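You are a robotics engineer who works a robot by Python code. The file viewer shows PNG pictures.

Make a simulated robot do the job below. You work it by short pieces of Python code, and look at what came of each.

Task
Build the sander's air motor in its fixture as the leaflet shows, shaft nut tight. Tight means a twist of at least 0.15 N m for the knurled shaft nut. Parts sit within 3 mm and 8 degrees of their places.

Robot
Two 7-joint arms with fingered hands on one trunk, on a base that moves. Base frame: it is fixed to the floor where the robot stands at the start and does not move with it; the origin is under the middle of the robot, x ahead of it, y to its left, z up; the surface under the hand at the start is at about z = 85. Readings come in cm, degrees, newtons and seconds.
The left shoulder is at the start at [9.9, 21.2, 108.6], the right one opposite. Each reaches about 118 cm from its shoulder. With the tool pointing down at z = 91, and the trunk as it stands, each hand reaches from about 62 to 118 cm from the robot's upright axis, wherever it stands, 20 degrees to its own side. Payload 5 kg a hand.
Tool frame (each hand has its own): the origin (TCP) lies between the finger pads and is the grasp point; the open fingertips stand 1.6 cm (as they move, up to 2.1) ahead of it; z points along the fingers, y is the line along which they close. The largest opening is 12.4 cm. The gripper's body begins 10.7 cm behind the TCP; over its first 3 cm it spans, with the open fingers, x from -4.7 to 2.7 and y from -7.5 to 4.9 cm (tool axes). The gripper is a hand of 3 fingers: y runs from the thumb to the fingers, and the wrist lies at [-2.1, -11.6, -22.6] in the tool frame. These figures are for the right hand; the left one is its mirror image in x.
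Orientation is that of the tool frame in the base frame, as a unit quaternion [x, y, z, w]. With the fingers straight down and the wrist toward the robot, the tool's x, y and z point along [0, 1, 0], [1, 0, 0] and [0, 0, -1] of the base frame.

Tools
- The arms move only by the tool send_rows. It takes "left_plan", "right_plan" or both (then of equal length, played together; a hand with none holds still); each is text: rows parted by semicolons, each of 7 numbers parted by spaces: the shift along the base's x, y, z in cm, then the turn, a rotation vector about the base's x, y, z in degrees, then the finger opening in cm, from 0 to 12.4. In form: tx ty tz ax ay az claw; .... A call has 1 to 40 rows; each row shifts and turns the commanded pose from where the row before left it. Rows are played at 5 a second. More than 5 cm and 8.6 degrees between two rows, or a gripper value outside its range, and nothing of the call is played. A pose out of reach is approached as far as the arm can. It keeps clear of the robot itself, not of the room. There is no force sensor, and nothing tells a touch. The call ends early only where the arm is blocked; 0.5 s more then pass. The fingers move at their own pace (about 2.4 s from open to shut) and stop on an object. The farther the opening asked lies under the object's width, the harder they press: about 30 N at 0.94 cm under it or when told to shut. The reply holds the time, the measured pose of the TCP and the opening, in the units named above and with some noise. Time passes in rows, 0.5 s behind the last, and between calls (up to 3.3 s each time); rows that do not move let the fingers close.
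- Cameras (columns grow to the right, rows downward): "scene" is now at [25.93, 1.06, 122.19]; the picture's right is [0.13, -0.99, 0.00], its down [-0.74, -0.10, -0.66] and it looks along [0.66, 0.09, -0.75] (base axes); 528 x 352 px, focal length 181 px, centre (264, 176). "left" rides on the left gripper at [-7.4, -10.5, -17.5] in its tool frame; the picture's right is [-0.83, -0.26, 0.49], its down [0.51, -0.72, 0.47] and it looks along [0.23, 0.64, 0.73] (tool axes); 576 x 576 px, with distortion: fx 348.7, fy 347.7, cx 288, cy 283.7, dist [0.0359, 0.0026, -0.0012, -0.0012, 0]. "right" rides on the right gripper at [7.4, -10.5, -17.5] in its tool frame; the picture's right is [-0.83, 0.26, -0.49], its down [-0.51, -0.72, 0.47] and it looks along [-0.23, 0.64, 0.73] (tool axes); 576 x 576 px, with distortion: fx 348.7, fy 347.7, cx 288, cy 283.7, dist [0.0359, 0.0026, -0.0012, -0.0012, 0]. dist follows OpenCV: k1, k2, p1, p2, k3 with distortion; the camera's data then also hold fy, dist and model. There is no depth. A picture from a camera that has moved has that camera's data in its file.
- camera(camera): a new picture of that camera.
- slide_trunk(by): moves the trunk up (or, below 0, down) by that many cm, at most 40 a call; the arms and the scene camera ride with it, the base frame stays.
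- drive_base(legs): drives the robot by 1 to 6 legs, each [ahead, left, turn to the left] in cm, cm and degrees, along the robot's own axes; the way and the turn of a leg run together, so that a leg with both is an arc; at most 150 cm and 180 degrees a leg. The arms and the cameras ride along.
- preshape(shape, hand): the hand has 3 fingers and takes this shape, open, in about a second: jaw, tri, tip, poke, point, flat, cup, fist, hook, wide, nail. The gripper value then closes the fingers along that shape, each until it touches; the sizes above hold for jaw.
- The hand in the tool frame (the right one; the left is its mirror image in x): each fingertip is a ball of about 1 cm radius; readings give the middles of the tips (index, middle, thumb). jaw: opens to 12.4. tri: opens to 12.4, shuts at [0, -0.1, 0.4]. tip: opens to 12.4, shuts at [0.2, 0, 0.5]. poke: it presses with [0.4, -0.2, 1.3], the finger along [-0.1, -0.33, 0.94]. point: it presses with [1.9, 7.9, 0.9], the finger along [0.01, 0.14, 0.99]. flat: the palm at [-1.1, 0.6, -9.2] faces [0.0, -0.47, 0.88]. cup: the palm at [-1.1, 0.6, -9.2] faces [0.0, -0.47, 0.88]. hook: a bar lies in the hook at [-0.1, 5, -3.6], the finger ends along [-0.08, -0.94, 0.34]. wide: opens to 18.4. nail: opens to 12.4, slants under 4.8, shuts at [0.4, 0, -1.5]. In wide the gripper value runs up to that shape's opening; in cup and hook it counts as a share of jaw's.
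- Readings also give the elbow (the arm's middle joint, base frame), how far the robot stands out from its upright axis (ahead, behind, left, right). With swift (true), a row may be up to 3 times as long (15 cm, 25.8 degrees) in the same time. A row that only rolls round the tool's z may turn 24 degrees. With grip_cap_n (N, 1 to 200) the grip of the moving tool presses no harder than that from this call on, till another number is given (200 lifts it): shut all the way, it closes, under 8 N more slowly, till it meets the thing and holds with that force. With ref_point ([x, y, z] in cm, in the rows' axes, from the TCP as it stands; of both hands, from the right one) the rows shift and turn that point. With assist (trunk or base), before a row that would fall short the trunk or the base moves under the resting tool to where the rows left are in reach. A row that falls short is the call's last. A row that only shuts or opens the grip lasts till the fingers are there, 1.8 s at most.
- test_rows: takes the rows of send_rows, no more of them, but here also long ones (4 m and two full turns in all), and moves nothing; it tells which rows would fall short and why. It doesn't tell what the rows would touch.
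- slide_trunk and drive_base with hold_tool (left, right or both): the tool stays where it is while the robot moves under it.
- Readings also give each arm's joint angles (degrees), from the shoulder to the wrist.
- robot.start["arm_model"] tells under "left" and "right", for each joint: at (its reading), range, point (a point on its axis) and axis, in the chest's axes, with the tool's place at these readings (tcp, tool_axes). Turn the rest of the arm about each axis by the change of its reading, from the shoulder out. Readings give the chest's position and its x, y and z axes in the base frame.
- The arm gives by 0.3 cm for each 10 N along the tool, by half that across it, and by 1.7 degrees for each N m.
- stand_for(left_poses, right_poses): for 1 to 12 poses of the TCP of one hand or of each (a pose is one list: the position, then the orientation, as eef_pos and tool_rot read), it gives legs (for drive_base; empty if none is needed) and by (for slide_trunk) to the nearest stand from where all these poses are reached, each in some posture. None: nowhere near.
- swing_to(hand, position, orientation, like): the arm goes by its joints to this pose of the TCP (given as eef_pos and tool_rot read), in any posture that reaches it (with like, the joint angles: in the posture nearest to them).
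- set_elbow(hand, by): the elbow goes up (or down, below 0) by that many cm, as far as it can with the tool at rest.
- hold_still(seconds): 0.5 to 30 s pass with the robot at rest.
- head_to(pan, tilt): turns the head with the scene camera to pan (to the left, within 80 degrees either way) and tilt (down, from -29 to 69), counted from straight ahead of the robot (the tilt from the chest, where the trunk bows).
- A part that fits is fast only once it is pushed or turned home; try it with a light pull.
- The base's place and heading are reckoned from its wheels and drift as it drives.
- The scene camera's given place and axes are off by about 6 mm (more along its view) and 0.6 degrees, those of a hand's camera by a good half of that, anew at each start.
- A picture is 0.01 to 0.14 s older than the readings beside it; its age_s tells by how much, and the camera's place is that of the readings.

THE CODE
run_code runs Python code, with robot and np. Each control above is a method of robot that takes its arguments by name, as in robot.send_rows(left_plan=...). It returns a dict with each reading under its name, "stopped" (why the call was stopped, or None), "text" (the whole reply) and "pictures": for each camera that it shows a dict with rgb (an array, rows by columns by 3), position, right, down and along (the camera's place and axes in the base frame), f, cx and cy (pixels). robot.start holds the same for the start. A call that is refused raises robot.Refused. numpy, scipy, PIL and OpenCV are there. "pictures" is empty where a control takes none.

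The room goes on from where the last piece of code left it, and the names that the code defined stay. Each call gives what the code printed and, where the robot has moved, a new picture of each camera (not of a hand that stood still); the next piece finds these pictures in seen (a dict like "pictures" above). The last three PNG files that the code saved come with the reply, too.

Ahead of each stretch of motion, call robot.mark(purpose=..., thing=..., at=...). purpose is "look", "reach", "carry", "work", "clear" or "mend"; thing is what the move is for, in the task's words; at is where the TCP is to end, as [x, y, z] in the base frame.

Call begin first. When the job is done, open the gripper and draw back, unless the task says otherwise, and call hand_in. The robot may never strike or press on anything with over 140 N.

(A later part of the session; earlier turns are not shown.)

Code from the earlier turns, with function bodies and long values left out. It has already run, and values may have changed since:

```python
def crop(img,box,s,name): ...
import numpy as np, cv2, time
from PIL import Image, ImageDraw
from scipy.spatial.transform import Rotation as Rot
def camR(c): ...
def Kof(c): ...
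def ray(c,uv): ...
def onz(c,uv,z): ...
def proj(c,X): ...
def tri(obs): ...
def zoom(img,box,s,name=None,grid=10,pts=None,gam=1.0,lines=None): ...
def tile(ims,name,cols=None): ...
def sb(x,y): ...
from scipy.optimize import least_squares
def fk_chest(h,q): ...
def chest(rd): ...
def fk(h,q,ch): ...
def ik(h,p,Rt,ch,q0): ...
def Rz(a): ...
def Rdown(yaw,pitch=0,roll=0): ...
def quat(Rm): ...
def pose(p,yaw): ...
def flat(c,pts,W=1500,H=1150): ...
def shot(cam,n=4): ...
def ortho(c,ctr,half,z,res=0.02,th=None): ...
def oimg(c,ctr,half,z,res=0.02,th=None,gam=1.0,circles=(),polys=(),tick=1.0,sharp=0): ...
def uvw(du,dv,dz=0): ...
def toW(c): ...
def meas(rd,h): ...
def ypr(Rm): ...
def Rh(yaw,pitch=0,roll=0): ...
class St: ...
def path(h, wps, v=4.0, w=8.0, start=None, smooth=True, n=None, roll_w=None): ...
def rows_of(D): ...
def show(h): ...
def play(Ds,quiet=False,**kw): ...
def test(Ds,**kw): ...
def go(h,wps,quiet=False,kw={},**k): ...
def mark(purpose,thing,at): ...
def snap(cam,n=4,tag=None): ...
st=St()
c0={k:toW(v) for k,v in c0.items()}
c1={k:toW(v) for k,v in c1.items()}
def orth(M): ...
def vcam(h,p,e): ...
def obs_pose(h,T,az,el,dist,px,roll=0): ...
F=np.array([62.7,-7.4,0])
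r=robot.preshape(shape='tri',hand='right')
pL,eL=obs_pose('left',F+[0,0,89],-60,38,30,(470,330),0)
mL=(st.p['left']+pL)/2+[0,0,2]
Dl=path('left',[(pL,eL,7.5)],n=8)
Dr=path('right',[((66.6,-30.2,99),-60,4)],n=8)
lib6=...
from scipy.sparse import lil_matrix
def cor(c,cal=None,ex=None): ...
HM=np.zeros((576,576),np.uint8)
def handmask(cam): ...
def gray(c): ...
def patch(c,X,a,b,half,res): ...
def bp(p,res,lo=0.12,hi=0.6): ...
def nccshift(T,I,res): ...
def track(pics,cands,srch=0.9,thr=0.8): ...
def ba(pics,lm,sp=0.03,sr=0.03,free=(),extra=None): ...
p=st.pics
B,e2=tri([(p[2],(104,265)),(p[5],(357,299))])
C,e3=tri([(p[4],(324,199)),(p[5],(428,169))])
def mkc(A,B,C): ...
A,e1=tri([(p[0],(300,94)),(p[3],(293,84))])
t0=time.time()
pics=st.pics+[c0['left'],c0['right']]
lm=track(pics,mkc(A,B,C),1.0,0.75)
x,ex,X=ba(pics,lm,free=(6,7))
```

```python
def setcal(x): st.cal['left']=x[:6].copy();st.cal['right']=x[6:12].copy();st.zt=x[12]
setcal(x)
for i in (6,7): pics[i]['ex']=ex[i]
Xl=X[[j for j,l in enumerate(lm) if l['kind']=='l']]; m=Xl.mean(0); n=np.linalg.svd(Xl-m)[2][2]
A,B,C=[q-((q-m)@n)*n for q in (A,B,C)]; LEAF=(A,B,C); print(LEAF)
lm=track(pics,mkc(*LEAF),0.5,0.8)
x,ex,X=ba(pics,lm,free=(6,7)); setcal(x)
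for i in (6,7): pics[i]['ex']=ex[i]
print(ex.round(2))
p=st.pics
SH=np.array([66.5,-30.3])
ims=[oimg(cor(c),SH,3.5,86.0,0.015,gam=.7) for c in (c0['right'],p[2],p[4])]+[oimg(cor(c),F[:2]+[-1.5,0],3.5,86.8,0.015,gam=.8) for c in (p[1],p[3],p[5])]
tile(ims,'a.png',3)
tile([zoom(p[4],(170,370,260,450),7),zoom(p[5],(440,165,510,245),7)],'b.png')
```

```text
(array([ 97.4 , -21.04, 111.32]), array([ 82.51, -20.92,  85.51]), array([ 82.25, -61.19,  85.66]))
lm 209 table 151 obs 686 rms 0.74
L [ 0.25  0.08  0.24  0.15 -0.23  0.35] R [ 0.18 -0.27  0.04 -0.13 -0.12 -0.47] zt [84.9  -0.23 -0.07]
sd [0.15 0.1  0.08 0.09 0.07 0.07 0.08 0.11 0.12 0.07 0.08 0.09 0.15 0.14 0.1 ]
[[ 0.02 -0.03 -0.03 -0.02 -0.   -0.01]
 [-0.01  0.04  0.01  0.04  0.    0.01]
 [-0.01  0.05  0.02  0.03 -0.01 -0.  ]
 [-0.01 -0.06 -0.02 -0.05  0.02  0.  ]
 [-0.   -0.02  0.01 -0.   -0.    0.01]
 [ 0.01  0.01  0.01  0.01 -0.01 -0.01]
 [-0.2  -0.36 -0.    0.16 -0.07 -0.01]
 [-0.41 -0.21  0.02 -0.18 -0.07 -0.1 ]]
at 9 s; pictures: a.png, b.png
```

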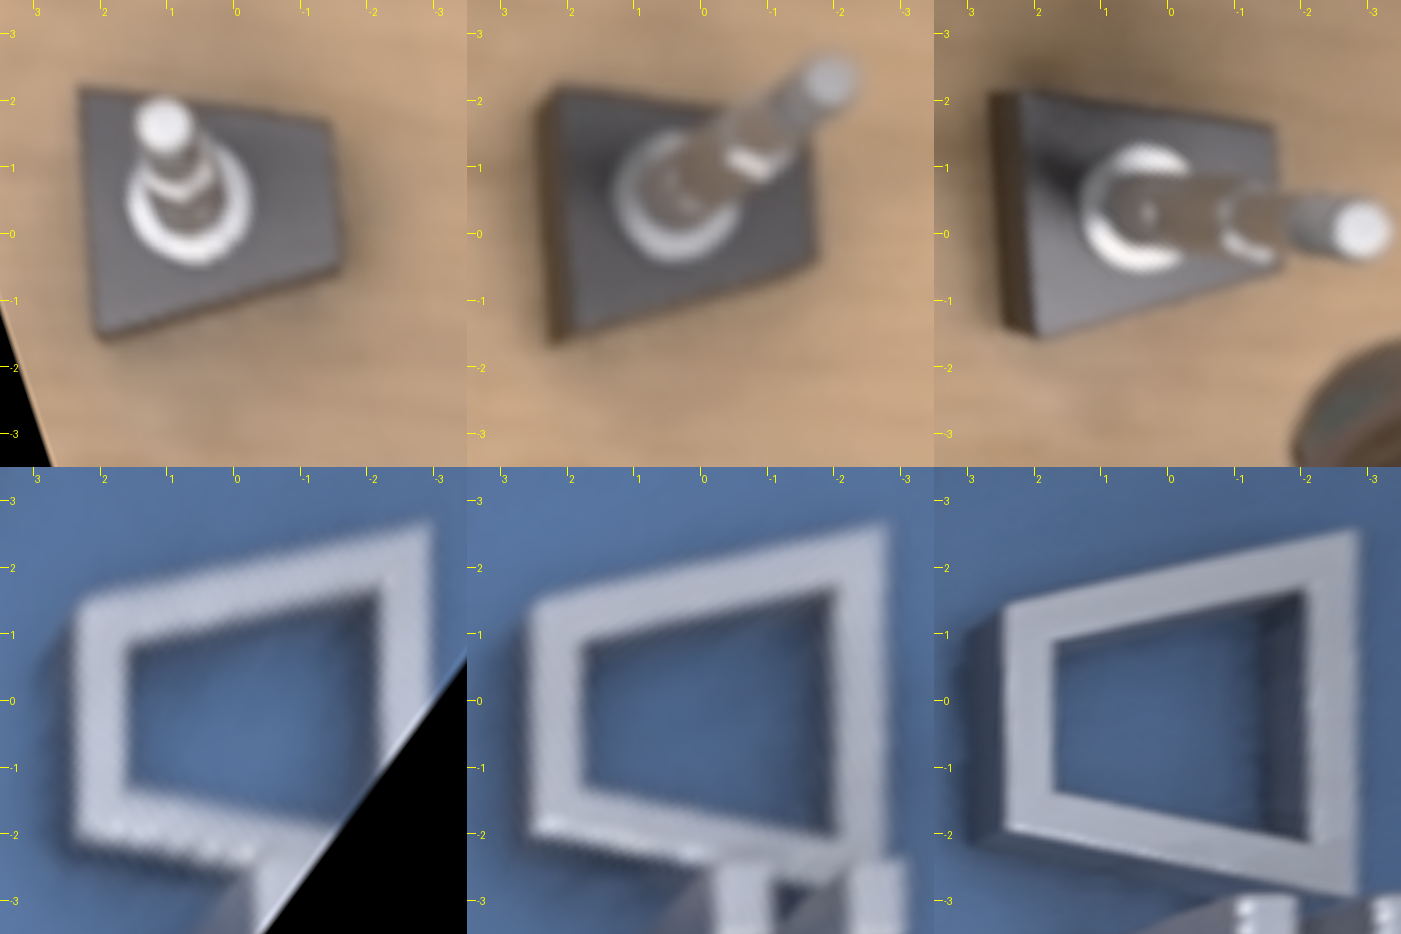

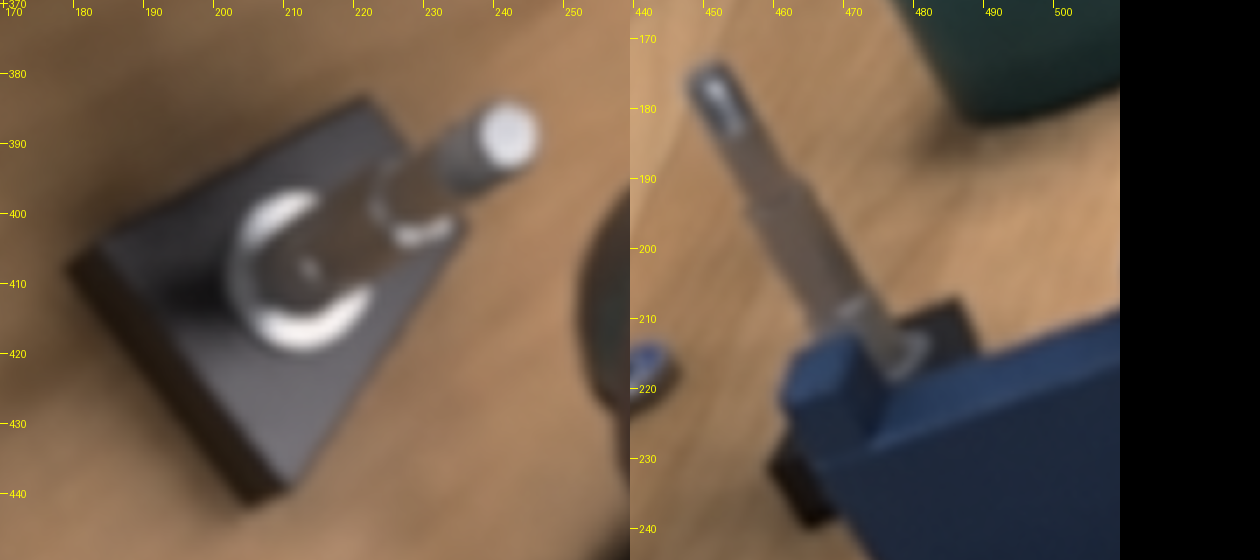

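```python
lib7=r'''
from scipy.ndimage import map_coordinates
def circ(C,r,a0=0,a1=360,n=None,Rm=None):
    n=n or max(6,int(abs(a1-a0)/360*2*np.pi*r/0.12))
    a=np.radians(a0+(np.arange(n)+.5)/n*(a1-a0))
    P=np.stack([np.cos(a),np.sin(a),0*a],1);T=np.stack([-np.sin(a),np.cos(a),0*a],1)
    if Rm is not None: P=P@Rm.T;T=T@Rm.T
    return np.array(C,float)+r*P,T
def seg(A,B,n=10,m=0.1):
    A=np.array(A,float);B=np.array(B,float);s=np.linspace(m,1-m,n)[:,None]
    return A+s*(B-A),np.tile((B-A)/np.linalg.norm(B-A),(n,1))
def azc(c,C): d=c['position']-np.array(C); return np.degrees(np.arctan2(d[1],d[0]))
def sil(c,A,B,r,n=8,sides=(1,-1),m=0.1):
    A=np.array(A,float);B=np.array(B,float);ax=(B-A)/np.linalg.norm(B-A);d=c['position']-A;d=d-(d@ax)*ax;L=np.linalg.norm(d);d/=L;s=np.cross(ax,d)
    return [seg(A+r*(k*s*np.sqrt(1-(r/L)**2)+d*r/L),B+r*(k*s*np.sqrt(1-(r/L)**2)+d*r/L),n,m) for k in sides]
def efit(pics,model,x0,free,rng=(4,2.5,1.5),gmin=3.0,prior=None,draw=None,box=None,s=7,gam=0.8,quiet=False,cols=None):
    # model(x:dict,c,i)-> list of (P,T)
    x=dict(x0);cs=[cor(c) for c in pics]
    def pts(x,i):
        L=model(x,cs[i],i); return np.vstack([l[0] for l in L]),np.vstack([l[1] for l in L])
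    for R_ in rng:
        O=[]
        for i,c in enumerate(cs):
            P,T=pts(x,i);uv=proj(c,P);t=proj(c,P+T*.01)-uv;t/=np.linalg.norm(t,axis=1,keepdims=True);nn=np.stack([-t[:,1],t[:,0]],1)
            k=np.arange(-R_-1,R_+1.01,.25);prof=0
            for w in (-.8,0,.8):
                q=uv[:,None]+k[None,:,None]*nn[:,None]+w*t[:,None]
                prof=prof+np.stack([map_coordinates(np.asarray(c['rgb'][...,j],np.float32),[q[...,1],q[...,0]],order=3,mode='nearest') for j in range(3)],-1)/3
            g=np.linalg.norm(prof[:,4:]-prof[:,:-4],axis=-1)/np.sqrt(3);kk=k[2:-2]
            off=np.zeros(len(P));ok=np.zeros(len(P),bool)
            for j in range(len(P)):
                gg=g[j];pk=[m for m in range(1,len(gg)-1) if gg[m]>=gg[m-1] and gg[m]>gg[m+1] and gg[m]>gmin]
                if not pk or uv[j].min()<1 or uv[j].max()>574: continue
                m=max(pk,key=lambda m:gg[m]*np.exp(-kk[m]**2/(2*R_**2)))
                off[j]=kk[m]+.25*.5*(gg[m-1]-gg[m+1])/(gg[m-1]-2*gg[m]+gg[m+1]);ok[j]=True
            O.append((uv+off[:,None]*nn,nn,ok))
        def f(v):
            y=dict(x);y.update(zip(free,v));r=[]
            for i,c in enumerate(cs):
                P,_=pts(y,i);e,nn,ok=O[i]
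                r.append((((proj(c,P)-e)*nn).sum(1))[ok])
            if prior: r.append(np.array([(y[k]-x0[k])/sg*.3 for k,sg in prior.items()]))
            return np.concatenate(r)
        so=least_squares(f,[x[k] for k in free],loss='cauchy',f_scale=0.25+R_*.08,diff_step=None,x_scale='jac');x.update(zip(free,so.x))
    try: sd=np.sqrt(np.diag(np.linalg.inv(so.jac.T@so.jac)))*0.5
    except Exception: sd=np.zeros(len(free))
    if not quiet: print(' '.join('%s=%.3f(%.3f)'%(k,x[k],d) for k,d in zip(free,sd)),'| n',[int(o[2].sum()) for o in O],'med',np.median(abs(so.fun)).round(2))
    if draw:
        ims=[]
        for i,c in enumerate(cs):
            uv=proj(c,pts(x,i)[0]);m=(uv.min(0)+uv.max(0))/2;hh=box or (uv.max(0)-uv.min(0)).max()/2+8
            ims.append(zoom(c,(m[0]-hh,m[1]-hh,m[0]+hh,m[1]+hh),(s*70 if box is None else 2*box*s)/(2*hh),None,10,uv,gam))
        tile(ims,draw,cols)
    return x
'''
open('lib7.py','w').write(lib7); exec(lib7)
def trap(x,z,g=0):
    Rm=Rz(x['a']);C=np.array([x['u'],x['v'],z])
    return [C+Rm@np.array(q) for q in [(x['s']/2+g*.81,x['w']/2+g,0),(-x['s']/2-g*.81,x['w']/2+g,0),(-x['l']/2-g*1.23,-x['w']/2-g,0),(x['l']/2+g*1.23,-x['w']/2-g,0)]]
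def mnest(x,c,i):
    V=trap(x,x['z']);W=trap(x,x['z'],x['g']);return [seg(V[k],V[(k+1)%4]) for k in range(4)]+[seg(W[k],W[(k+1)%4]) for k in (0,2,3)]
nest=efit([p[3],p[5]],mnest,dict(u=60.96,v=-7.6,z=86.8,a=0,s=2.26,l=3.83,w=3.84,g=.7),['u','v','z','a','s','l','w','g'],rng=(2,1.5),draw='a.png',s=5)
def mfoot(x,c,i):
    V=trap(x,x['z']);return [seg(V[k],V[(k+1)%4]) for k in range(4)]
foot=efit([p[2],p[4]],mfoot,dict(u=66.8,v=-30.1,z=86.0,a=183.6,s=2.1,l=3.6,w=3.6),['u','v','z','a','s','l','w'],rng=(2,1.5),draw='b.png',s=5)
top=tri([(cor(p[4]),(242.3,388.7)),(cor(p[5]),(450.8,175.5))]); print(top)
print(onz(cor(p[4]),(212.5,408),86.3),tri([(cor(p[4]),(229,397.5)),(cor(p[5]),(461,193.5))]))
```

```text
u=60.873(0.021) v=-7.386(0.033) z=87.000(0.036) a=0.384(0.269) s=2.231(0.029) l=3.823(0.031) w=3.811(0.019) g=0.702(0.011) | n [70, 70] med 0.09
u=66.818(0.011) v=-30.123(0.033) z=86.016(0.083) a=184.157(0.472) s=2.053(0.045) l=3.718(0.049) w=3.825(0.023) | n [31, 40] med 0.12
(array([ 66.89, -29.72,  92.84]), [0.0, 0.0])
[ 66.89 -29.8   86.3 ] (array([ 66.9 , -29.71,  90.24]), [0.02, 0.02])
at 9 s; pictures: a.png, b.png
```

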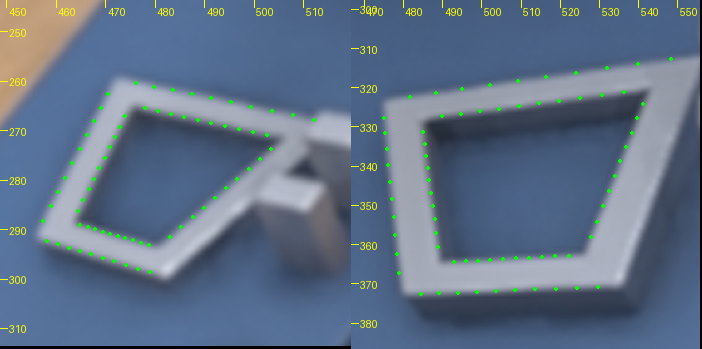

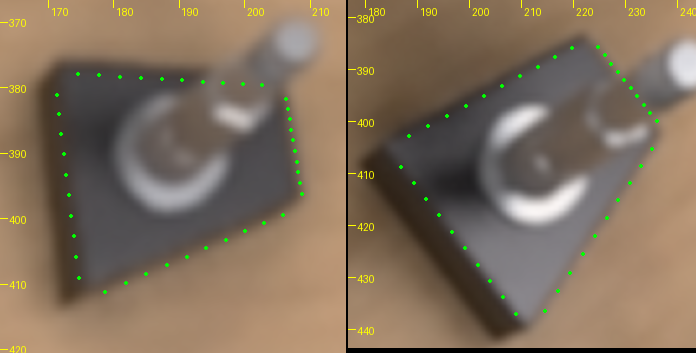

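```python
def toolpose(c):
    # tool pose from the (uncorrected) camera data
    m=st.mnt[c['cam']]; Rm=camR(c).T@m[1]; return np.array(c['position'])-Rm@m[0],Rm
st.mnt={}
for h in ['left','right']:
    cs=[c for c in st.pics if c['cam']==h]
    T=np.array([c['tR'].T@(c['position']-c['tp']) for c in cs]); Rr=Rot.from_matrix([camR(c)@c['tR'] for c in cs])
    print(h,T,(Rr*Rr.mean().inv()).as_rotvec(degrees=True))
    st.mnt[h]=(T.mean(0),Rr.mean().as_matrix())
mark('reach','shaft',(66.8,-29.7,92.2))
r=robot.preshape(shape='tip',hand='right'); st.rd=r; show('right'); st.g['right']=12.4
go('right',[((66.55,-29.85,95.3),-60,2.6)],n=7)
c=snap('right',4,'s3'); l=snap('left',4,'s3')
tile([zoom(c,(200,290,340,430),5),zoom(l,(390,110,510,230),5.8)],'a.png')
```

```text
left [[ -7.32 -10.26 -17.28]
 [ -7.25 -10.54 -17.56]
 [ -7.32 -10.71 -17.61]] [[ 0.03 -0.06 -0.03]
 [-0.01  0.1  -0.02]
 [-0.02 -0.05  0.05]]
right [[  7.42 -10.6  -17.43]
 [  7.15 -10.46 -17.37]
 [  7.25 -10.59 -17.33]] [[ 0.06 -0.04  0.02]
 [ 0.04 -0.01  0.02]
 [-0.11  0.05 -0.04]]
right cmd [ 66.6 -30.2  99. ] [-60.   0.   0.] g4.00 | dp [0.18 0.02 0.05] dr [-0.26  0.32 -0.2 ] w 11.25 q [139.2, 32.0, -93.8, 89.0, 66.6, -109.0, 110.0] tips [[0.13, 6.68, 0.49], [-1.29, -0.34, -5.43], [0.11, -7.1, 0.16]]
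t 12.2 chest [-5.77, -15.41, 109.42]
right cmd [ 66.55 -29.85  95.3 ] [-60.   0.   0.] g2.60 | dp [ 0.19  0.05 -0.04] dr [ 0.22  0.13 -0.2 ] w 3.41 q [141.8, 31.9, -100.7, 90.4, 69.7, -103.7, 113.7] tips [[0.2, 2.42, 0.44], [-1.33, -0.43, -5.66], [0.04, -2.62, 0.38]]
at 12 s; pictures: scene, right, a.png
```

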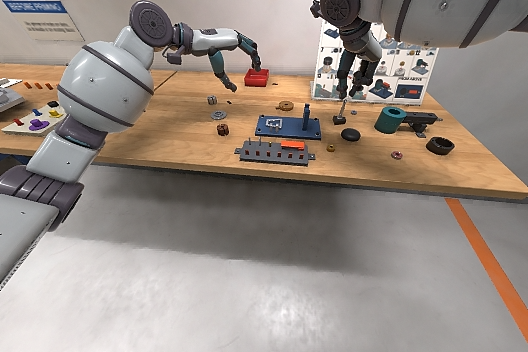

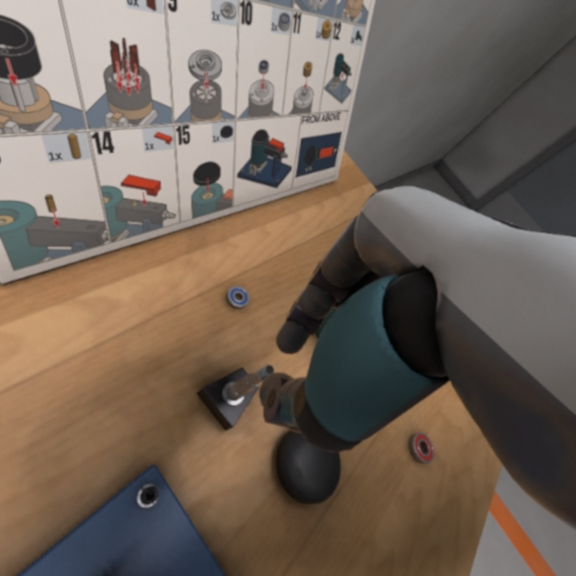

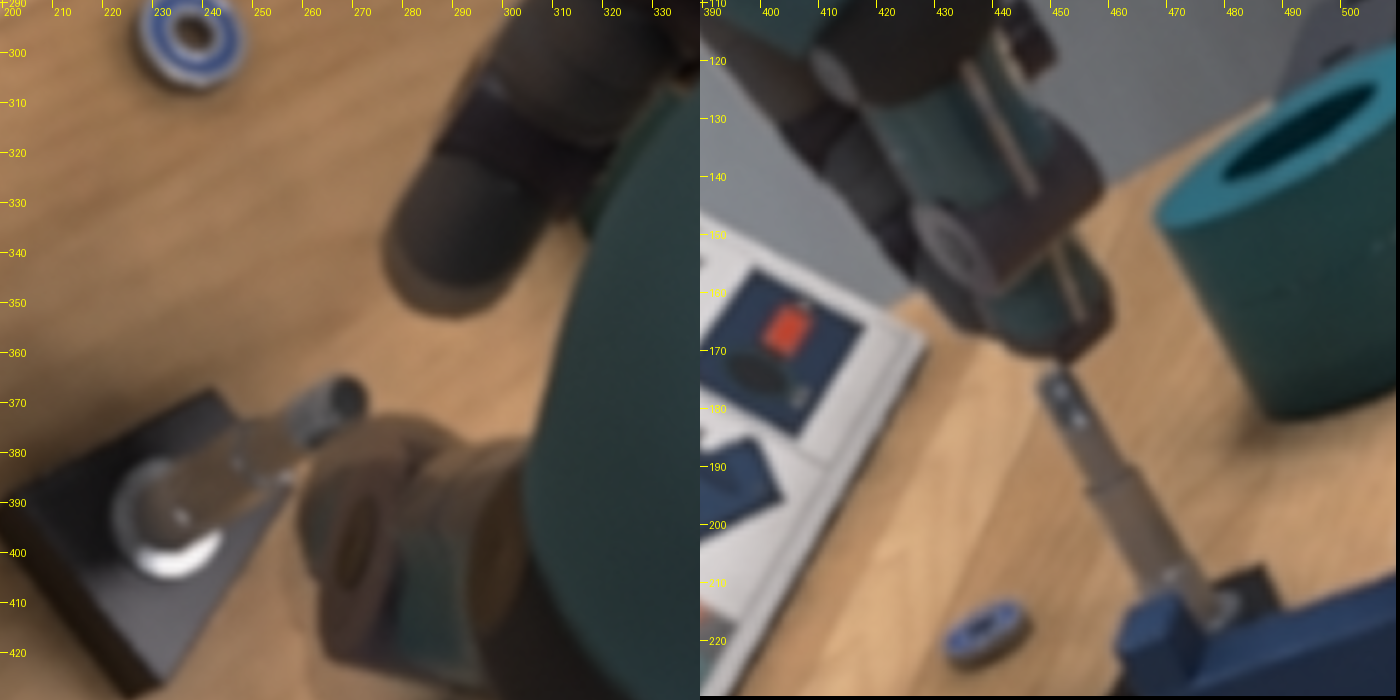

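```python
def settle(s=0.5):
    st.rd=robot.hold_still(seconds=s); return st.rd
for i in range(2):
    settle()
    for h in ['left','right']:
        c=toW(shot(h,1)); tp,tR=meas(st.rd,h); print(h,tp-st.p[h],tR.T@(c['position']-tp),(Rot.from_matrix(camR(c)@tR)*Rot.from_matrix(st.mnt[h][1]).inv()).as_rotvec(degrees=True), (Rot.from_matrix(camR(c)@Rh(*st.e[h]))*Rot.from_matrix(st.mnt[h][1]).inv()).as_rotvec(degrees=True))
        st.mnt[h]=(tR.T@(c['position']-tp),st.mnt[h][1])
show('right')
for c in st.pics: print(c['id'],c['cam'],toolpose(c)[0]-c['cp'],c['tp']-c['cp'],ypr(toolpose(c)[1])-c['ce'])
p=st.pics
print(tri([(cor(p[6]),(268.7,369.3)),(cor(p[7]),(450.8,175.5))]))
```

```text
left [ 0.29 -0.23 -0.22] [ -7.3  -10.72 -17.6 ] [-0.1  -0.04  0.13] [ 0.1   0.15 -0.06]
right [ 0.2   0.05 -0.03] [  7.25 -10.6  -17.45] [-0.14  0.09 -0.06] [ 0.18  0.12 -0.15]
left [ 0.29 -0.23 -0.22] [ -7.3  -10.72 -17.6 ] [-0.1  -0.03  0.13] [ 0.1   0.16 -0.06]
right [ 0.2   0.05 -0.03] [  7.25 -10.6  -17.45] [-0.14  0.09 -0.06] [ 0.18  0.12 -0.14]
right cmd [ 66.55 -29.85  95.3 ] [-60.   0.   0.] g2.60 | dp [ 0.2   0.05 -0.03] dr [ 0.22  0.13 -0.2 ] w 2.42 q [141.8, 31.9, -100.7, 90.4, 69.7, -103.7, 113.7] tips [[0.31, 2.36, 0.5], [-1.33, -0.43, -5.66], [-0.02, -2.33, 0.39]]
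0 right [-0.02  0.15 -0.02] [0. 0. 0.] [-0.03  0.04 -0.06]
1 left [ 0.45 -0.02 -0.33] [0. 0. 0.] [-0.04 -0.01 -0.1 ]
2 right [ 0.05  0.06 -0.06] [-0.01  0.22  0.03] [-0.15  0.11 -0.12]
3 left [ 0.41 -0.14 -0.27] [ 0.2  -0.12 -0.3 ] [ 0.23 -0.    0.16]
4 right [ 0.24 -0.   -0.05] [0.18 0.02 0.07] [-0.16 -0.14 -0.32]
5 left [ 0.23 -0.26 -0.18] [ 0.26 -0.23 -0.18] [0.08 0.   0.14]
6 right [ 0.26  0.06 -0.03] [ 0.19  0.05 -0.04] [-0.14  0.18  0.13]
7 left [ 0.27 -0.27 -0.21] [ 0.28 -0.24 -0.21] [0.09 0.01 0.13]
(array([ 66.95, -29.74,  92.8 ]), [0.01, 0.01])
at 13 s; pictures: scene, right
```

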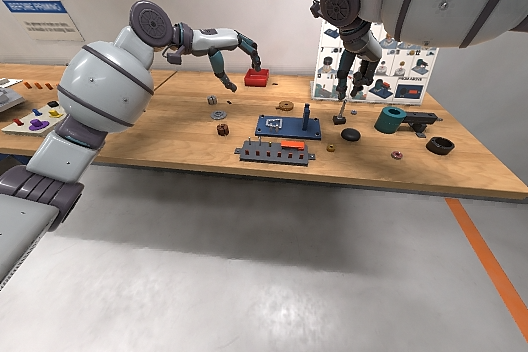

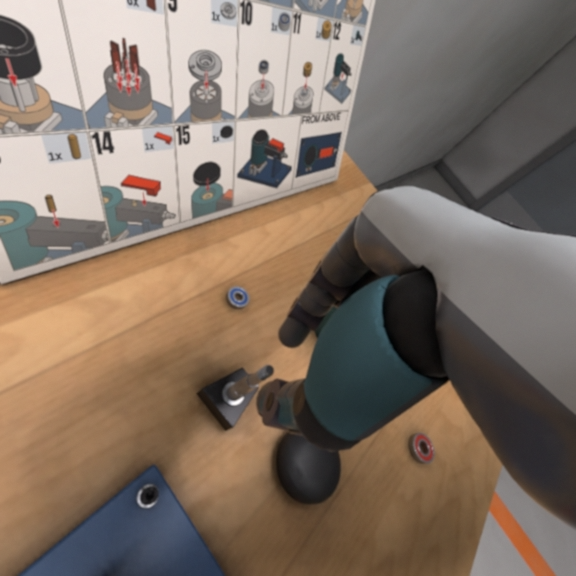

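```python
st.mnt['right']=(np.array([7.4,-10.5,-17.5]),st.mnt['right'][1]); st.mnt['left']=(np.array([-7.4,-10.5,-17.5]),st.mnt['left'][1])
def ball(c,C,r=1.0):
    d=C-c['position'];d/=np.linalg.norm(d);a=np.cross(d,[0.1,0.2,1]);a/=np.linalg.norm(a);b=np.cross(d,a)
    t=np.linspace(0,2*np.pi,40);return proj(c,C+r*(np.cos(t)[:,None]*a+np.sin(t)[:,None]*b))
c=snap('right',4,'s3b'); l=snap('left',4,'s3b')
tp,tR=toolpose(c); print(tp,ypr(tR))
T=[tp+tR@t for t in c['tips'][[0,2]]]
tile([zoom(c,(240,300,340,420),6,lines=[ball(cor(c),t) for t in T]),zoom(l,(400,110,500,200),7,lines=[ball(cor(l),t) for t in T],gam=.7)],'a.png')
```

```text
[ 66.63 -29.79  95.22] [-60.14   0.17   0.13]
at 13 s; pictures: a.png
```

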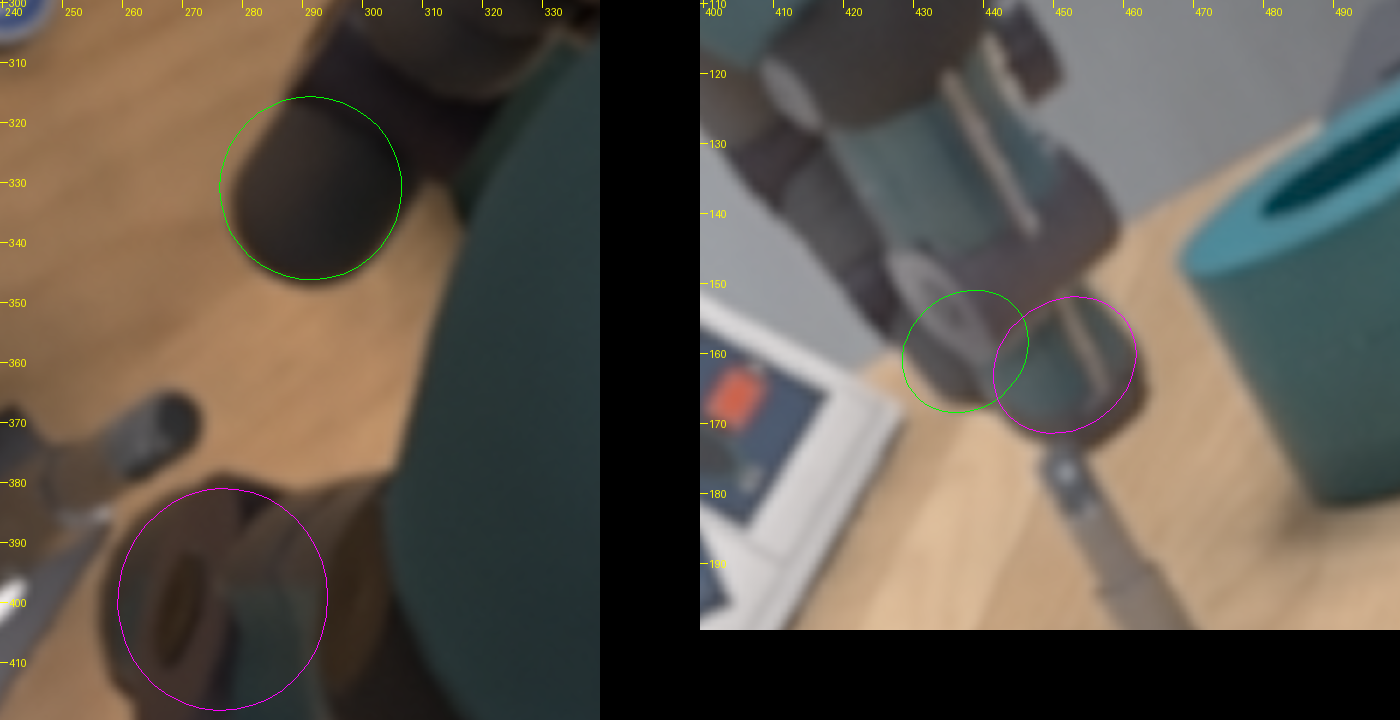

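```python
go('right',[((66.71,-29.86,92.0),-60,2.0)],v=1.3,quiet=True)
go('right',[(None,None,0)],n=1,kw=dict(grip_cap_n=16))
c=snap('right',3,'shaft gripped'); print(toolpose(c)[0]); G=toolpose(c)
mark('carry','shaft',(61,-7.7,93.2))
go('right',[((66.71,-29.86,96.0),-60,0)],v=1.5)
c2=snap('right',4,'shaft lifted'); l=snap('left',4,'shaft lifted')
tile([zoom(c,(210,320,330,440),5),zoom(c2,(210,320,330,440),5),zoom(l,(400,110,510,220),5.4,gam=.7)],'a.png')
```

```text
t 17.2 chest [-5.75, -15.39, 109.42]
right cmd [ 66.71 -29.86  92.  ] [-60.   0.   0.] g0.00 | dp [0.08 0.08 0.07] dr [ 0.22  0.13 -0.2 ] w 0.21 q [139.4, 32.0, -101.0, 90.9, 67.9, -102.5, 115.0] tips [[0.21, 0.93, 0.69], [-1.31, -0.23, -7.13], [0.04, -1.25, 0.37]]
[ 66.72 -29.81  91.92]
t 18.7 chest [-5.69, -15.32, 109.52]
right cmd [ 66.71 -29.86  96.  ] [-60.   0.   0.] g0.00 | dp [ 0.04  0.02 -0.03] dr [ 0.22  0.13 -0.2 ] w 0.28 q [141.8, 31.8, -100.0, 90.1, 69.6, -104.3, 113.1] tips [[0.21, 1.0, 0.58], [-1.31, -0.23, -7.13], [-0.04, -1.22, 0.29]]
at 19 s; pictures: scene, right, a.png
```

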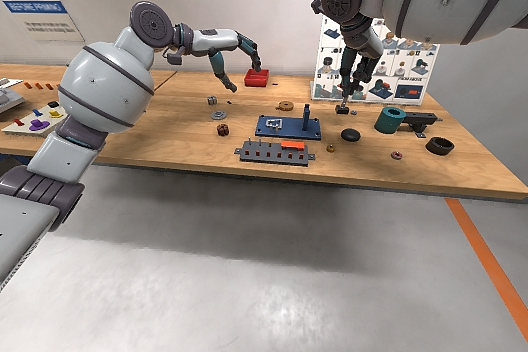

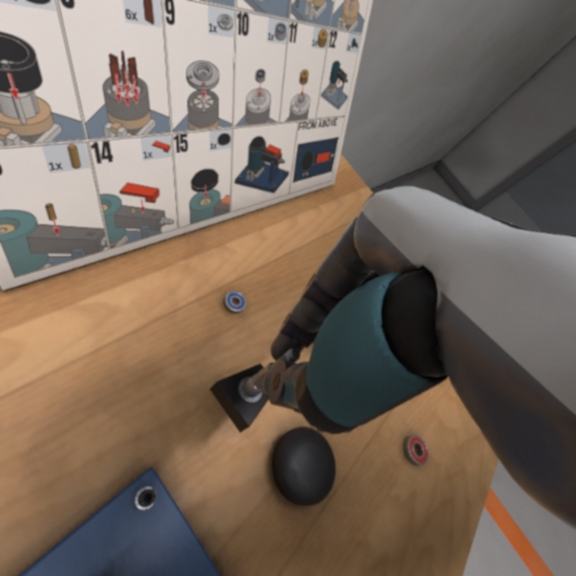

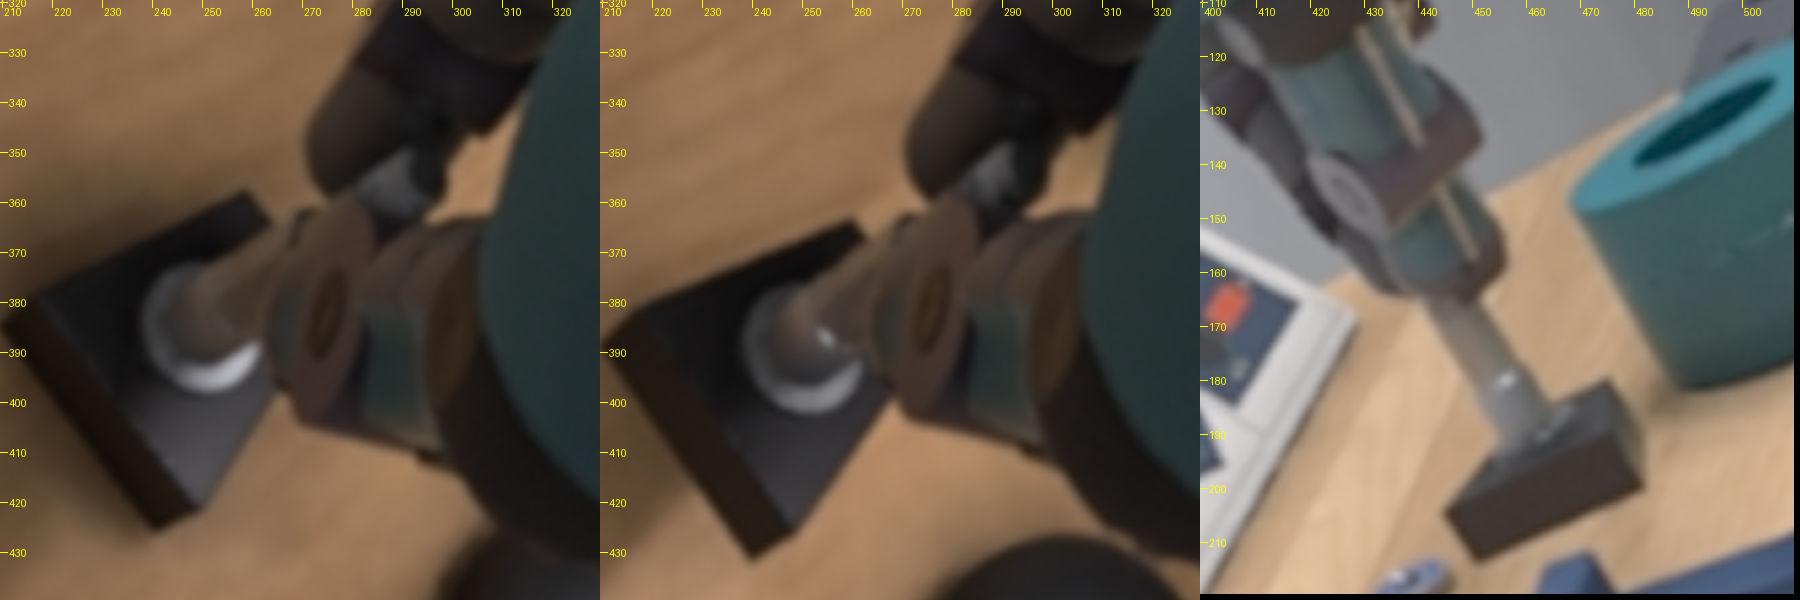

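```python
lib8=r'''
def Rx_(x): return Rot.from_euler('ZYX',[x['a'],0,0],degrees=True).as_matrix() if 'ru' not in x else Rot.from_rotvec(np.radians([x['ru'],x['rv'],0])).as_matrix()@Rz(x.get('a',0))
def Cx(x): return np.array([x['u'],x['v'],x['z']])
def prism(c,C,Rm,poly,z0,z1,n=8,skip=(),vert=True):
    # convex polygon, ccw; edges t0.. b0.. v0..
    N=len(poly);B=[C+Rm@np.r_[q,z0] for q in poly];T=[C+Rm@np.r_[q,z1] for q in poly];o=c['position'];E=[]
    vis=[]
    for k in range(N):
        e=B[(k+1)%N]-B[k];vis.append(np.cross(e,Rm[:,2])@(o-B[k])>0)
    tv=Rm[:,2]@(o-T[0])>0
    for k in range(N):
        if (tv or vis[k]) and 't%d'%k not in skip: E.append(seg(T[k],T[(k+1)%N],n))
        if vis[k] and 'b%d'%k not in skip: E.append(seg(B[k],B[(k+1)%N],n))
        if vert and (vis[k]!=vis[k-1]) and 'v%d'%k not in skip: E.append(seg(B[k],T[k],max(3,n//2),.15))
    return E
def frozen(model,x0):
    return model
def place(h,cur,Pc,Rc,Pt,Rt):
    # hand command that takes a held part from pose (Pc,Rc) to (Pt,Rt); cur=(tool pos, tool R) measured
    dR=Rt@Rc.T; tp,tR=cur
    p=Pt+dR@(tp-Pc); Rn=dR@tR
    pc=p-(tp-st.p[h]); Rcmd=Rn@tR.T@Rh(*st.e[h])
    return pc,ypr(Rcmd)
def unwrap(e,ref):
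    e=np.array(e,float); e[0]+=360*np.round((ref-e[0])/360); return e
'''
open('lib8.py','w').write(lib8); exec(lib8)
FP=[(1.05,1.85+.38),(-1.05,1.85+.38),(-1.85,-1.85+.38),(1.85,-1.85+.38)]
def mshaft(x,c,i):
    Rm=Rx_(x);C=Cx(x); c_=c
    if c['cam']=='right':
        E=prism(c,C,Rm,FP,0,1.1,skip=('t0','t3','v0','t2'))+[seg(C+Rm@np.r_[FP[3],1.1],C+Rm@np.r_[FP[0],1.1],6,.1)][:0]
        a=azc(c,C)-x['a']; E+=[circ(C+Rm@[0,0,1.5],.9,a-90,a+90,Rm=Rm)]
        E+=[seg(C+Rm@np.r_[FP[3],1.1],C+Rm@np.r_[(np.array(FP[0])+FP[3])/2,1.1],6,.1)]
    else:
        E=prism(c,C,Rm,FP,0,1.1,skip=('t0','t1','t2','t3'))+sil(c,C+Rm@[0,0,2.4],C+Rm@[0,0,5],x['r'],8)
    return E
xs=efit([c2,l],mshaft,dict(u=66.8,v=-29.4,z=88.95,a=184,ru=3,rv=1,r=.55),['u','v','z','a','ru','rv','r'],draw='a.png',s=8,gam=.6,rng=(3,2,1.5),gmin=2)
print(Cx(xs)+Rx_(xs)@[0,0,6.6], toolpose(c2)[0])
```

```text
<string>:15: RuntimeWarning: invalid value encountered in sqrt
Traceback (most recent call last):
  File "code21", line 39, in <module>
    xs=efit([c2,l],mshaft,dict(u=66.8,v=-29.4,z=88.95,a=184,ru=3,rv=1,r=.55),['u','v','z','a','ru','rv','r'],draw='a.png',s=8,gam=.6,rng=(3,2,1.5),gmin=2)
ValueError: operands could not be broadcast together with shapes (57,2) (53,2)
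at 19 s; pictures: none, as the robot has not moved
```

```python
src=open('lib7.py').read()
src=src.replace("        L=model(x,cs[i],i);","        st.vk=[i,0]; L=model(x,cs[i],i);").replace("        O=[]\n","        O=[]; st.vc={}\n")
open('lib7.py','w').write(src); exec(src)
src=open('lib8.py').read()
src=src.replace("    tv=Rm[:,2]@(o-T[0])>0\n","    tv=Rm[:,2]@(o-T[0])>0\n    st.vk[1]+=1; vis,tv=st.vc.setdefault(tuple(st.vk),(vis,tv))\n")
open('lib8.py','w').write(src); exec(src)
x0=dict(u=66.8,v=-29.4,z=88.95,a=184,ru=3,rv=1,r=.55)
xs=efit([c2,l],mshaft,x0,['u','v','z','a','ru','rv','r'],draw='a.png',s=8,gam=.6,rng=(3,2,1.5),gmin=2,prior=dict(r=.03,ru=3,rv=3,a=5,z=.2))
print(Cx(xs)+Rx_(xs)@[0,0,6.6], toolpose(c2)[0])
```

```text
u=66.551(0.024) v=-29.411(0.056) z=88.920(0.043) a=181.043(0.985) ru=4.741(2.067) rv=2.888(0.749) r=0.515(0.019) | n [45, 40] med 0.2
[ 66.88 -29.96  95.49] [ 66.74 -29.8   96.08]
at 19 s; pictures: a.png
```

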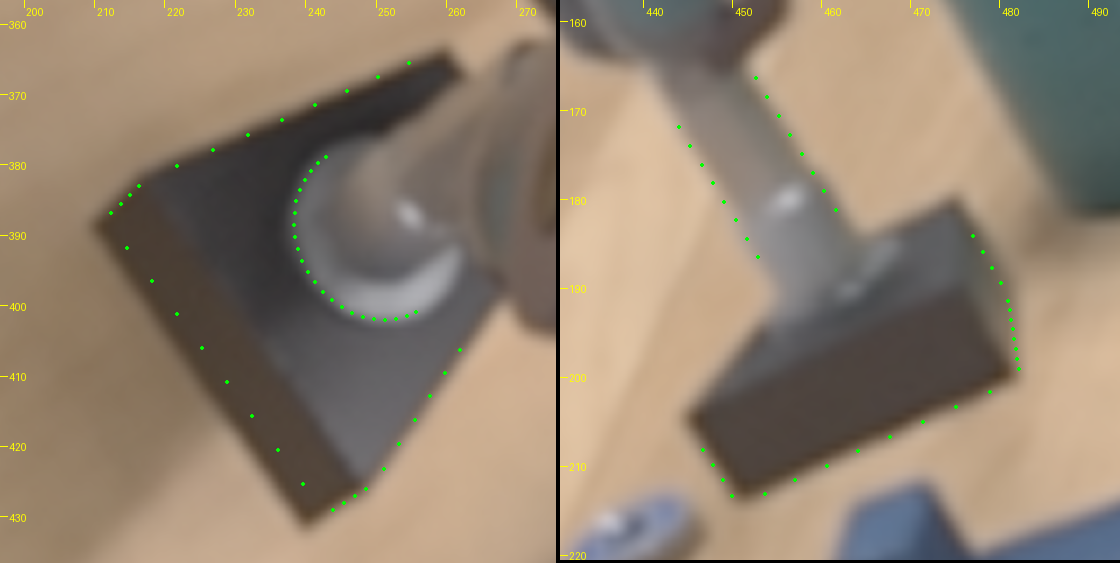

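```python
xs.update(ru=3.2,rv=2.7)
pc,e=place('right',toolpose(c2),Cx(xs),Rx_(xs),np.array([60.87,-7.77,87.9]),Rz(0.4)); e=unwrap(e,116); print(pc,e)
D=path('right',[((66.3,-28.5,101),(-35,0,0),0),((62.5,-12.5,101.3),(75,e[1],e[2]),0),((pc[0]+.1,pc[1]-.4,99.3),e-[6,0,0],0),(pc,e,0)],v=2.5,w=7.5)
print(len(D),test({'right':D}))
play({'right':D}); settle()
c=snap('right',4,'shaft over nest'); l=snap('left',4,'shaft over nest')
tile([zoom(c,(180,330,320,470),5,gam=.7),zoom(l,(440,240,576,380),5,gam=.7)],'a.png')
```

```text
[60.99 -7.85 94.99] [119.33  -4.12   0.74]
28 every row is in reach
right fingertips at the last pose, as now bent (base frame): [[59.1, 14.1, 94.5], [61.6, 14.2, 102.0], [60.9, 12.9, 94.6]]
t 24.5 chest [-5.65, -15.46, 109.24]
right cmd [60.99 -7.85 94.99] [119.33  -4.12   0.74] g0.00 | dp [0.04 0.29 0.04] dr [-0.    0.02 -0.17] w 0.23 q [125.2, 20.1, -76.1, 67.4, 122.8, -88.6, -68.8] tips [[0.21, 1.0, 0.58], [-1.31, -0.23, -7.13], [-0.04, -1.22, 0.29]]
at 25 s; pictures: scene, right, a.png
```

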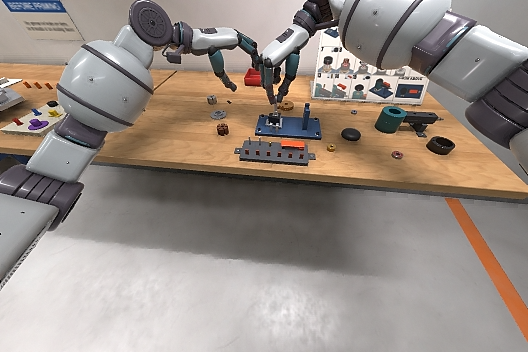

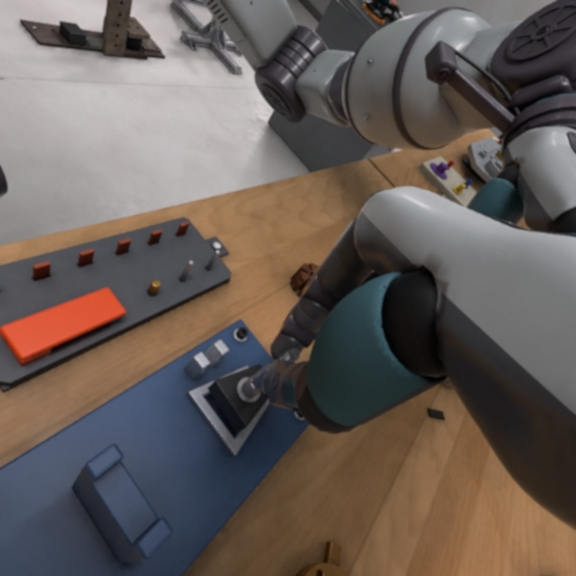

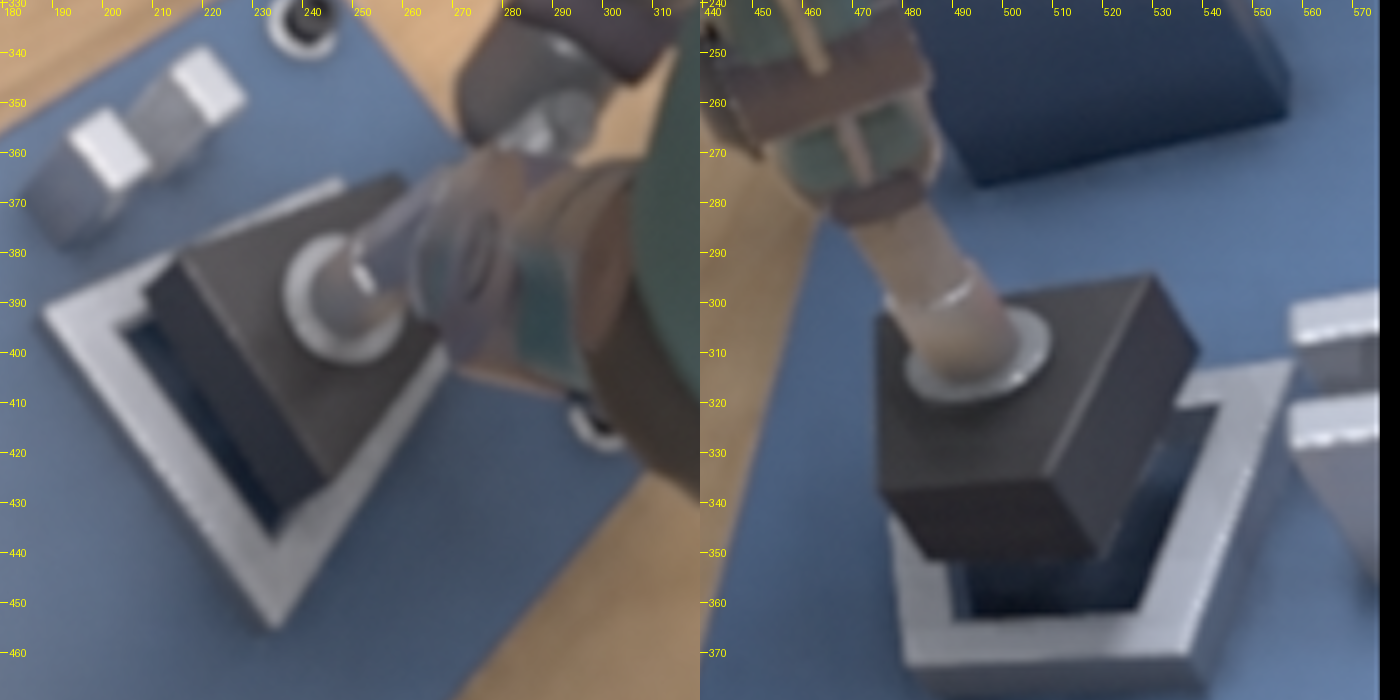

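```python
def recal(ids=None,apply=True,verbose=False):
    pics=[q for q in st.pics if q['cam']!='scene' and (ids is None or q['id'] in ids)]
    for q in pics: q.pop('ex',None)
    lm=track(pics,mkc(*LEAF),0.5,0.82)
    x,ex,X=ba(pics,lm)
    if apply: setcal(x)
    if verbose:
        for q,e in zip(pics,ex): print(q['id'],q['cam'],q['tag'],e.round(3),sum(any(o[0]==pics.index(q) for o in l_['obs']) for l_ in lm) if 0 else '')
    return pics,lm,ex,X
_=recal([0,1,2,3,4,5,6,c['id'],l['id'],c2['id']],verbose=True)
def mnest2(x,c,i):
    V=trap(x,x['z']);W=trap(x,x['z'],x['g'])
    if i<2: return [seg(V[k],V[(k+1)%4]) for k in range(4)]+[seg(W[k],W[(k+1)%4]) for k in (0,2,3)]
    if c['cam']=='right': return [seg(W[2],W[3]),seg(W[3],W[0],8,.1),seg(V[2],V[3]),seg(W[2],W[2]*.8+W[1]*.2,4)]
    return [seg(W[0],W[1]),seg(V[0],V[1]),seg(V[1],V[2])]
nest=efit([p[3],p[5],c,l],mnest2,nest,['u','v','z','a','s','l','w','g'],rng=(2,1.5))
for k,q in [(2,c),(3,l)]:
    efit([q],lambda x,c_,i:mnest2(x,c_,k),nest,['u','v','a'],rng=(2,1.5))
def mshaft(x,c,i):
    Rm=Rx_(x);C=Cx(x);o=x['o'];FP=[(x['s']/2,x['w']/2+o),(-x['s']/2,x['w']/2+o),(-x['l']/2,-x['w']/2+o),(x['l']/2,-x['w']/2+o)]
    a=azc(c,C)-x['a']
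    if c['cam']=='right':
        E=prism(c,C,Rm,FP,0,x['h'],skip=('t0','v0','v1','t3'))+[seg(C+Rm@np.r_[FP[3],x['h']],C+Rm@np.r_[(np.array(FP[0])+FP[3])/2,x['h']],6,.1)]
        E+=[circ(C+Rm@[0,0,x['hc']],x['rc'],a-110,a+110,Rm=Rm)]
    else:
        E=prism(c,C,Rm,FP,0,x['h'],skip=('t2','b0'))+sil(c,C+Rm@[0,0,2.8],C+Rm@[0,0,5],x['r'],8)+[circ(C+Rm@[0,0,x['hc']],x['rc'],a-100,a+100,Rm=Rm)]
    return E
x0=dict(u=60.87,v=-7.6,z=87.9,a=0,ru=0,rv=0,r=.52,s=2.1,l=3.7,w=3.7,o=.38,h=1.2,hc=1.4,rc=.9)
xs=efit([c,l],mshaft,x0,list(x0),draw='a.png',s=9,gam=.6,rng=(3,2,1.5),gmin=2,prior=dict(r=.03,ru=3,rv=3,a=5,z=.2,s=.1,l=.1,w=.1,h=.2,hc=.2))
print(Cx(xs)+Rx_(xs)@[0,0,6.6], toolpose(c)[0])
```

```text
lm 223 table 161 obs 756 rms 0.6
L [ 0.06 -0.01  0.31  0.08 -0.35  0.31] R [ 0.27 -0.31  0.03 -0.13 -0.11 -0.54] zt [85.03 -0.06 -0.08]
sd [0.11 0.09 0.06 0.08 0.06 0.06 0.07 0.07 0.08 0.07 0.05 0.07 0.13 0.09 0.07]
0 right s0 [ 0.02 -0.03 -0.01 -0.03 -0.01 -0.01] 
1 left s0 [-0.    0.02  0.02  0.04 -0.   -0.01] 
2 right s1 [-0.01  0.06  0.04  0.03 -0.02 -0.01] 
3 left s1 [-0.02 -0.07 -0.03 -0.06  0.03  0.  ] 
4 right s2 [ 0.02 -0.01  0.04 -0.   -0.01 -0.  ] 
5 left s2 [-0.02  0.01 -0.   -0.02  0.02  0.01] 
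6 right s3 [-0.01  0.01  0.   -0.01  0.06  0.02] 
11 right shaft lifted [-0.03 -0.02 -0.05  0.02 -0.03 -0.01] 
13 right shaft over nest [-0.01  0.01 -0.01 -0.01  0.    0.02] 
14 left shaft over nest [ 0.06  0.03  0.01  0.04 -0.03 -0.01] 
u=60.986(0.013) v=-7.462(0.017) z=87.104(0.018) a=0.386(0.287) s=2.252(0.036) l=3.832(0.033) w=3.796(0.020) g=0.708(0.012) | n [70, 70, 21, 30] med 0.17
u=60.999(0.024) v=-7.488(0.019) a=1.509(0.645) | n [25] med 0.33
u=60.917(0.011) v=-7.492(0.012) a=0.115(0.533) | n [30] med 0.11
Traceback (most recent call last):
  File "code24", line 30, in <module>
    xs=efit([c,l],mshaft,x0,list(x0),draw='a.png',s=9,gam=.6,rng=(3,2,1.5),gmin=2,prior=dict(r=.03,ru=3,rv=3,a=5,z=.2,s=.1,l=.1,w=.1,h=.2,hc=.2))
ValueError: operands could not be broadcast together with shapes (112,2) (66,2)
at 25 s; pictures: none, as the robot has not moved
```

```python
src=open('lib7.py').read()
src=src.replace("    n=n or max(6,int(abs(a1-a0)/360*2*np.pi*r/0.12))\n","    n=n or max(6,int(abs(a1-a0)/360*2*np.pi*r/0.12))\n    if st.vk is not None: st.vk[1]+=1; n=st.vc.setdefault(tuple(st.vk),n)\n").replace("        tile(ims,draw,cols)\n    return x","        tile(ims,draw,cols)\n    st.vk=None\n    return x")
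open('lib7.py','w').write(src); exec(src)
xs=efit([c,l],mshaft,x0,list(x0),draw='a.png',s=9,gam=.6,rng=(3,2,1.5),gmin=2,prior=dict(r=.03,ru=3,rv=3,a=5,z=.2,s=.1,l=.1,w=.1,h=.2,hc=.2))
print(Cx(xs)+Rx_(xs)@[0,0,6.6], toolpose(c)[0])
```

```text
u=60.961(0.014) v=-7.718(0.051) z=88.059(0.039) a=-2.802(0.568) ru=1.314(1.366) rv=-1.989(0.533) r=0.538(0.015) s=2.179(0.100) l=3.766(0.032) w=3.741(0.117) o=0.280(0.034) h=1.107(0.101) hc=1.440(0.046) rc=0.910(0.013) | n [59, 53] med 0.18
[60.73 -7.87 94.65] [61.13 -7.73 94.97]
at 25 s; pictures: a.png
```

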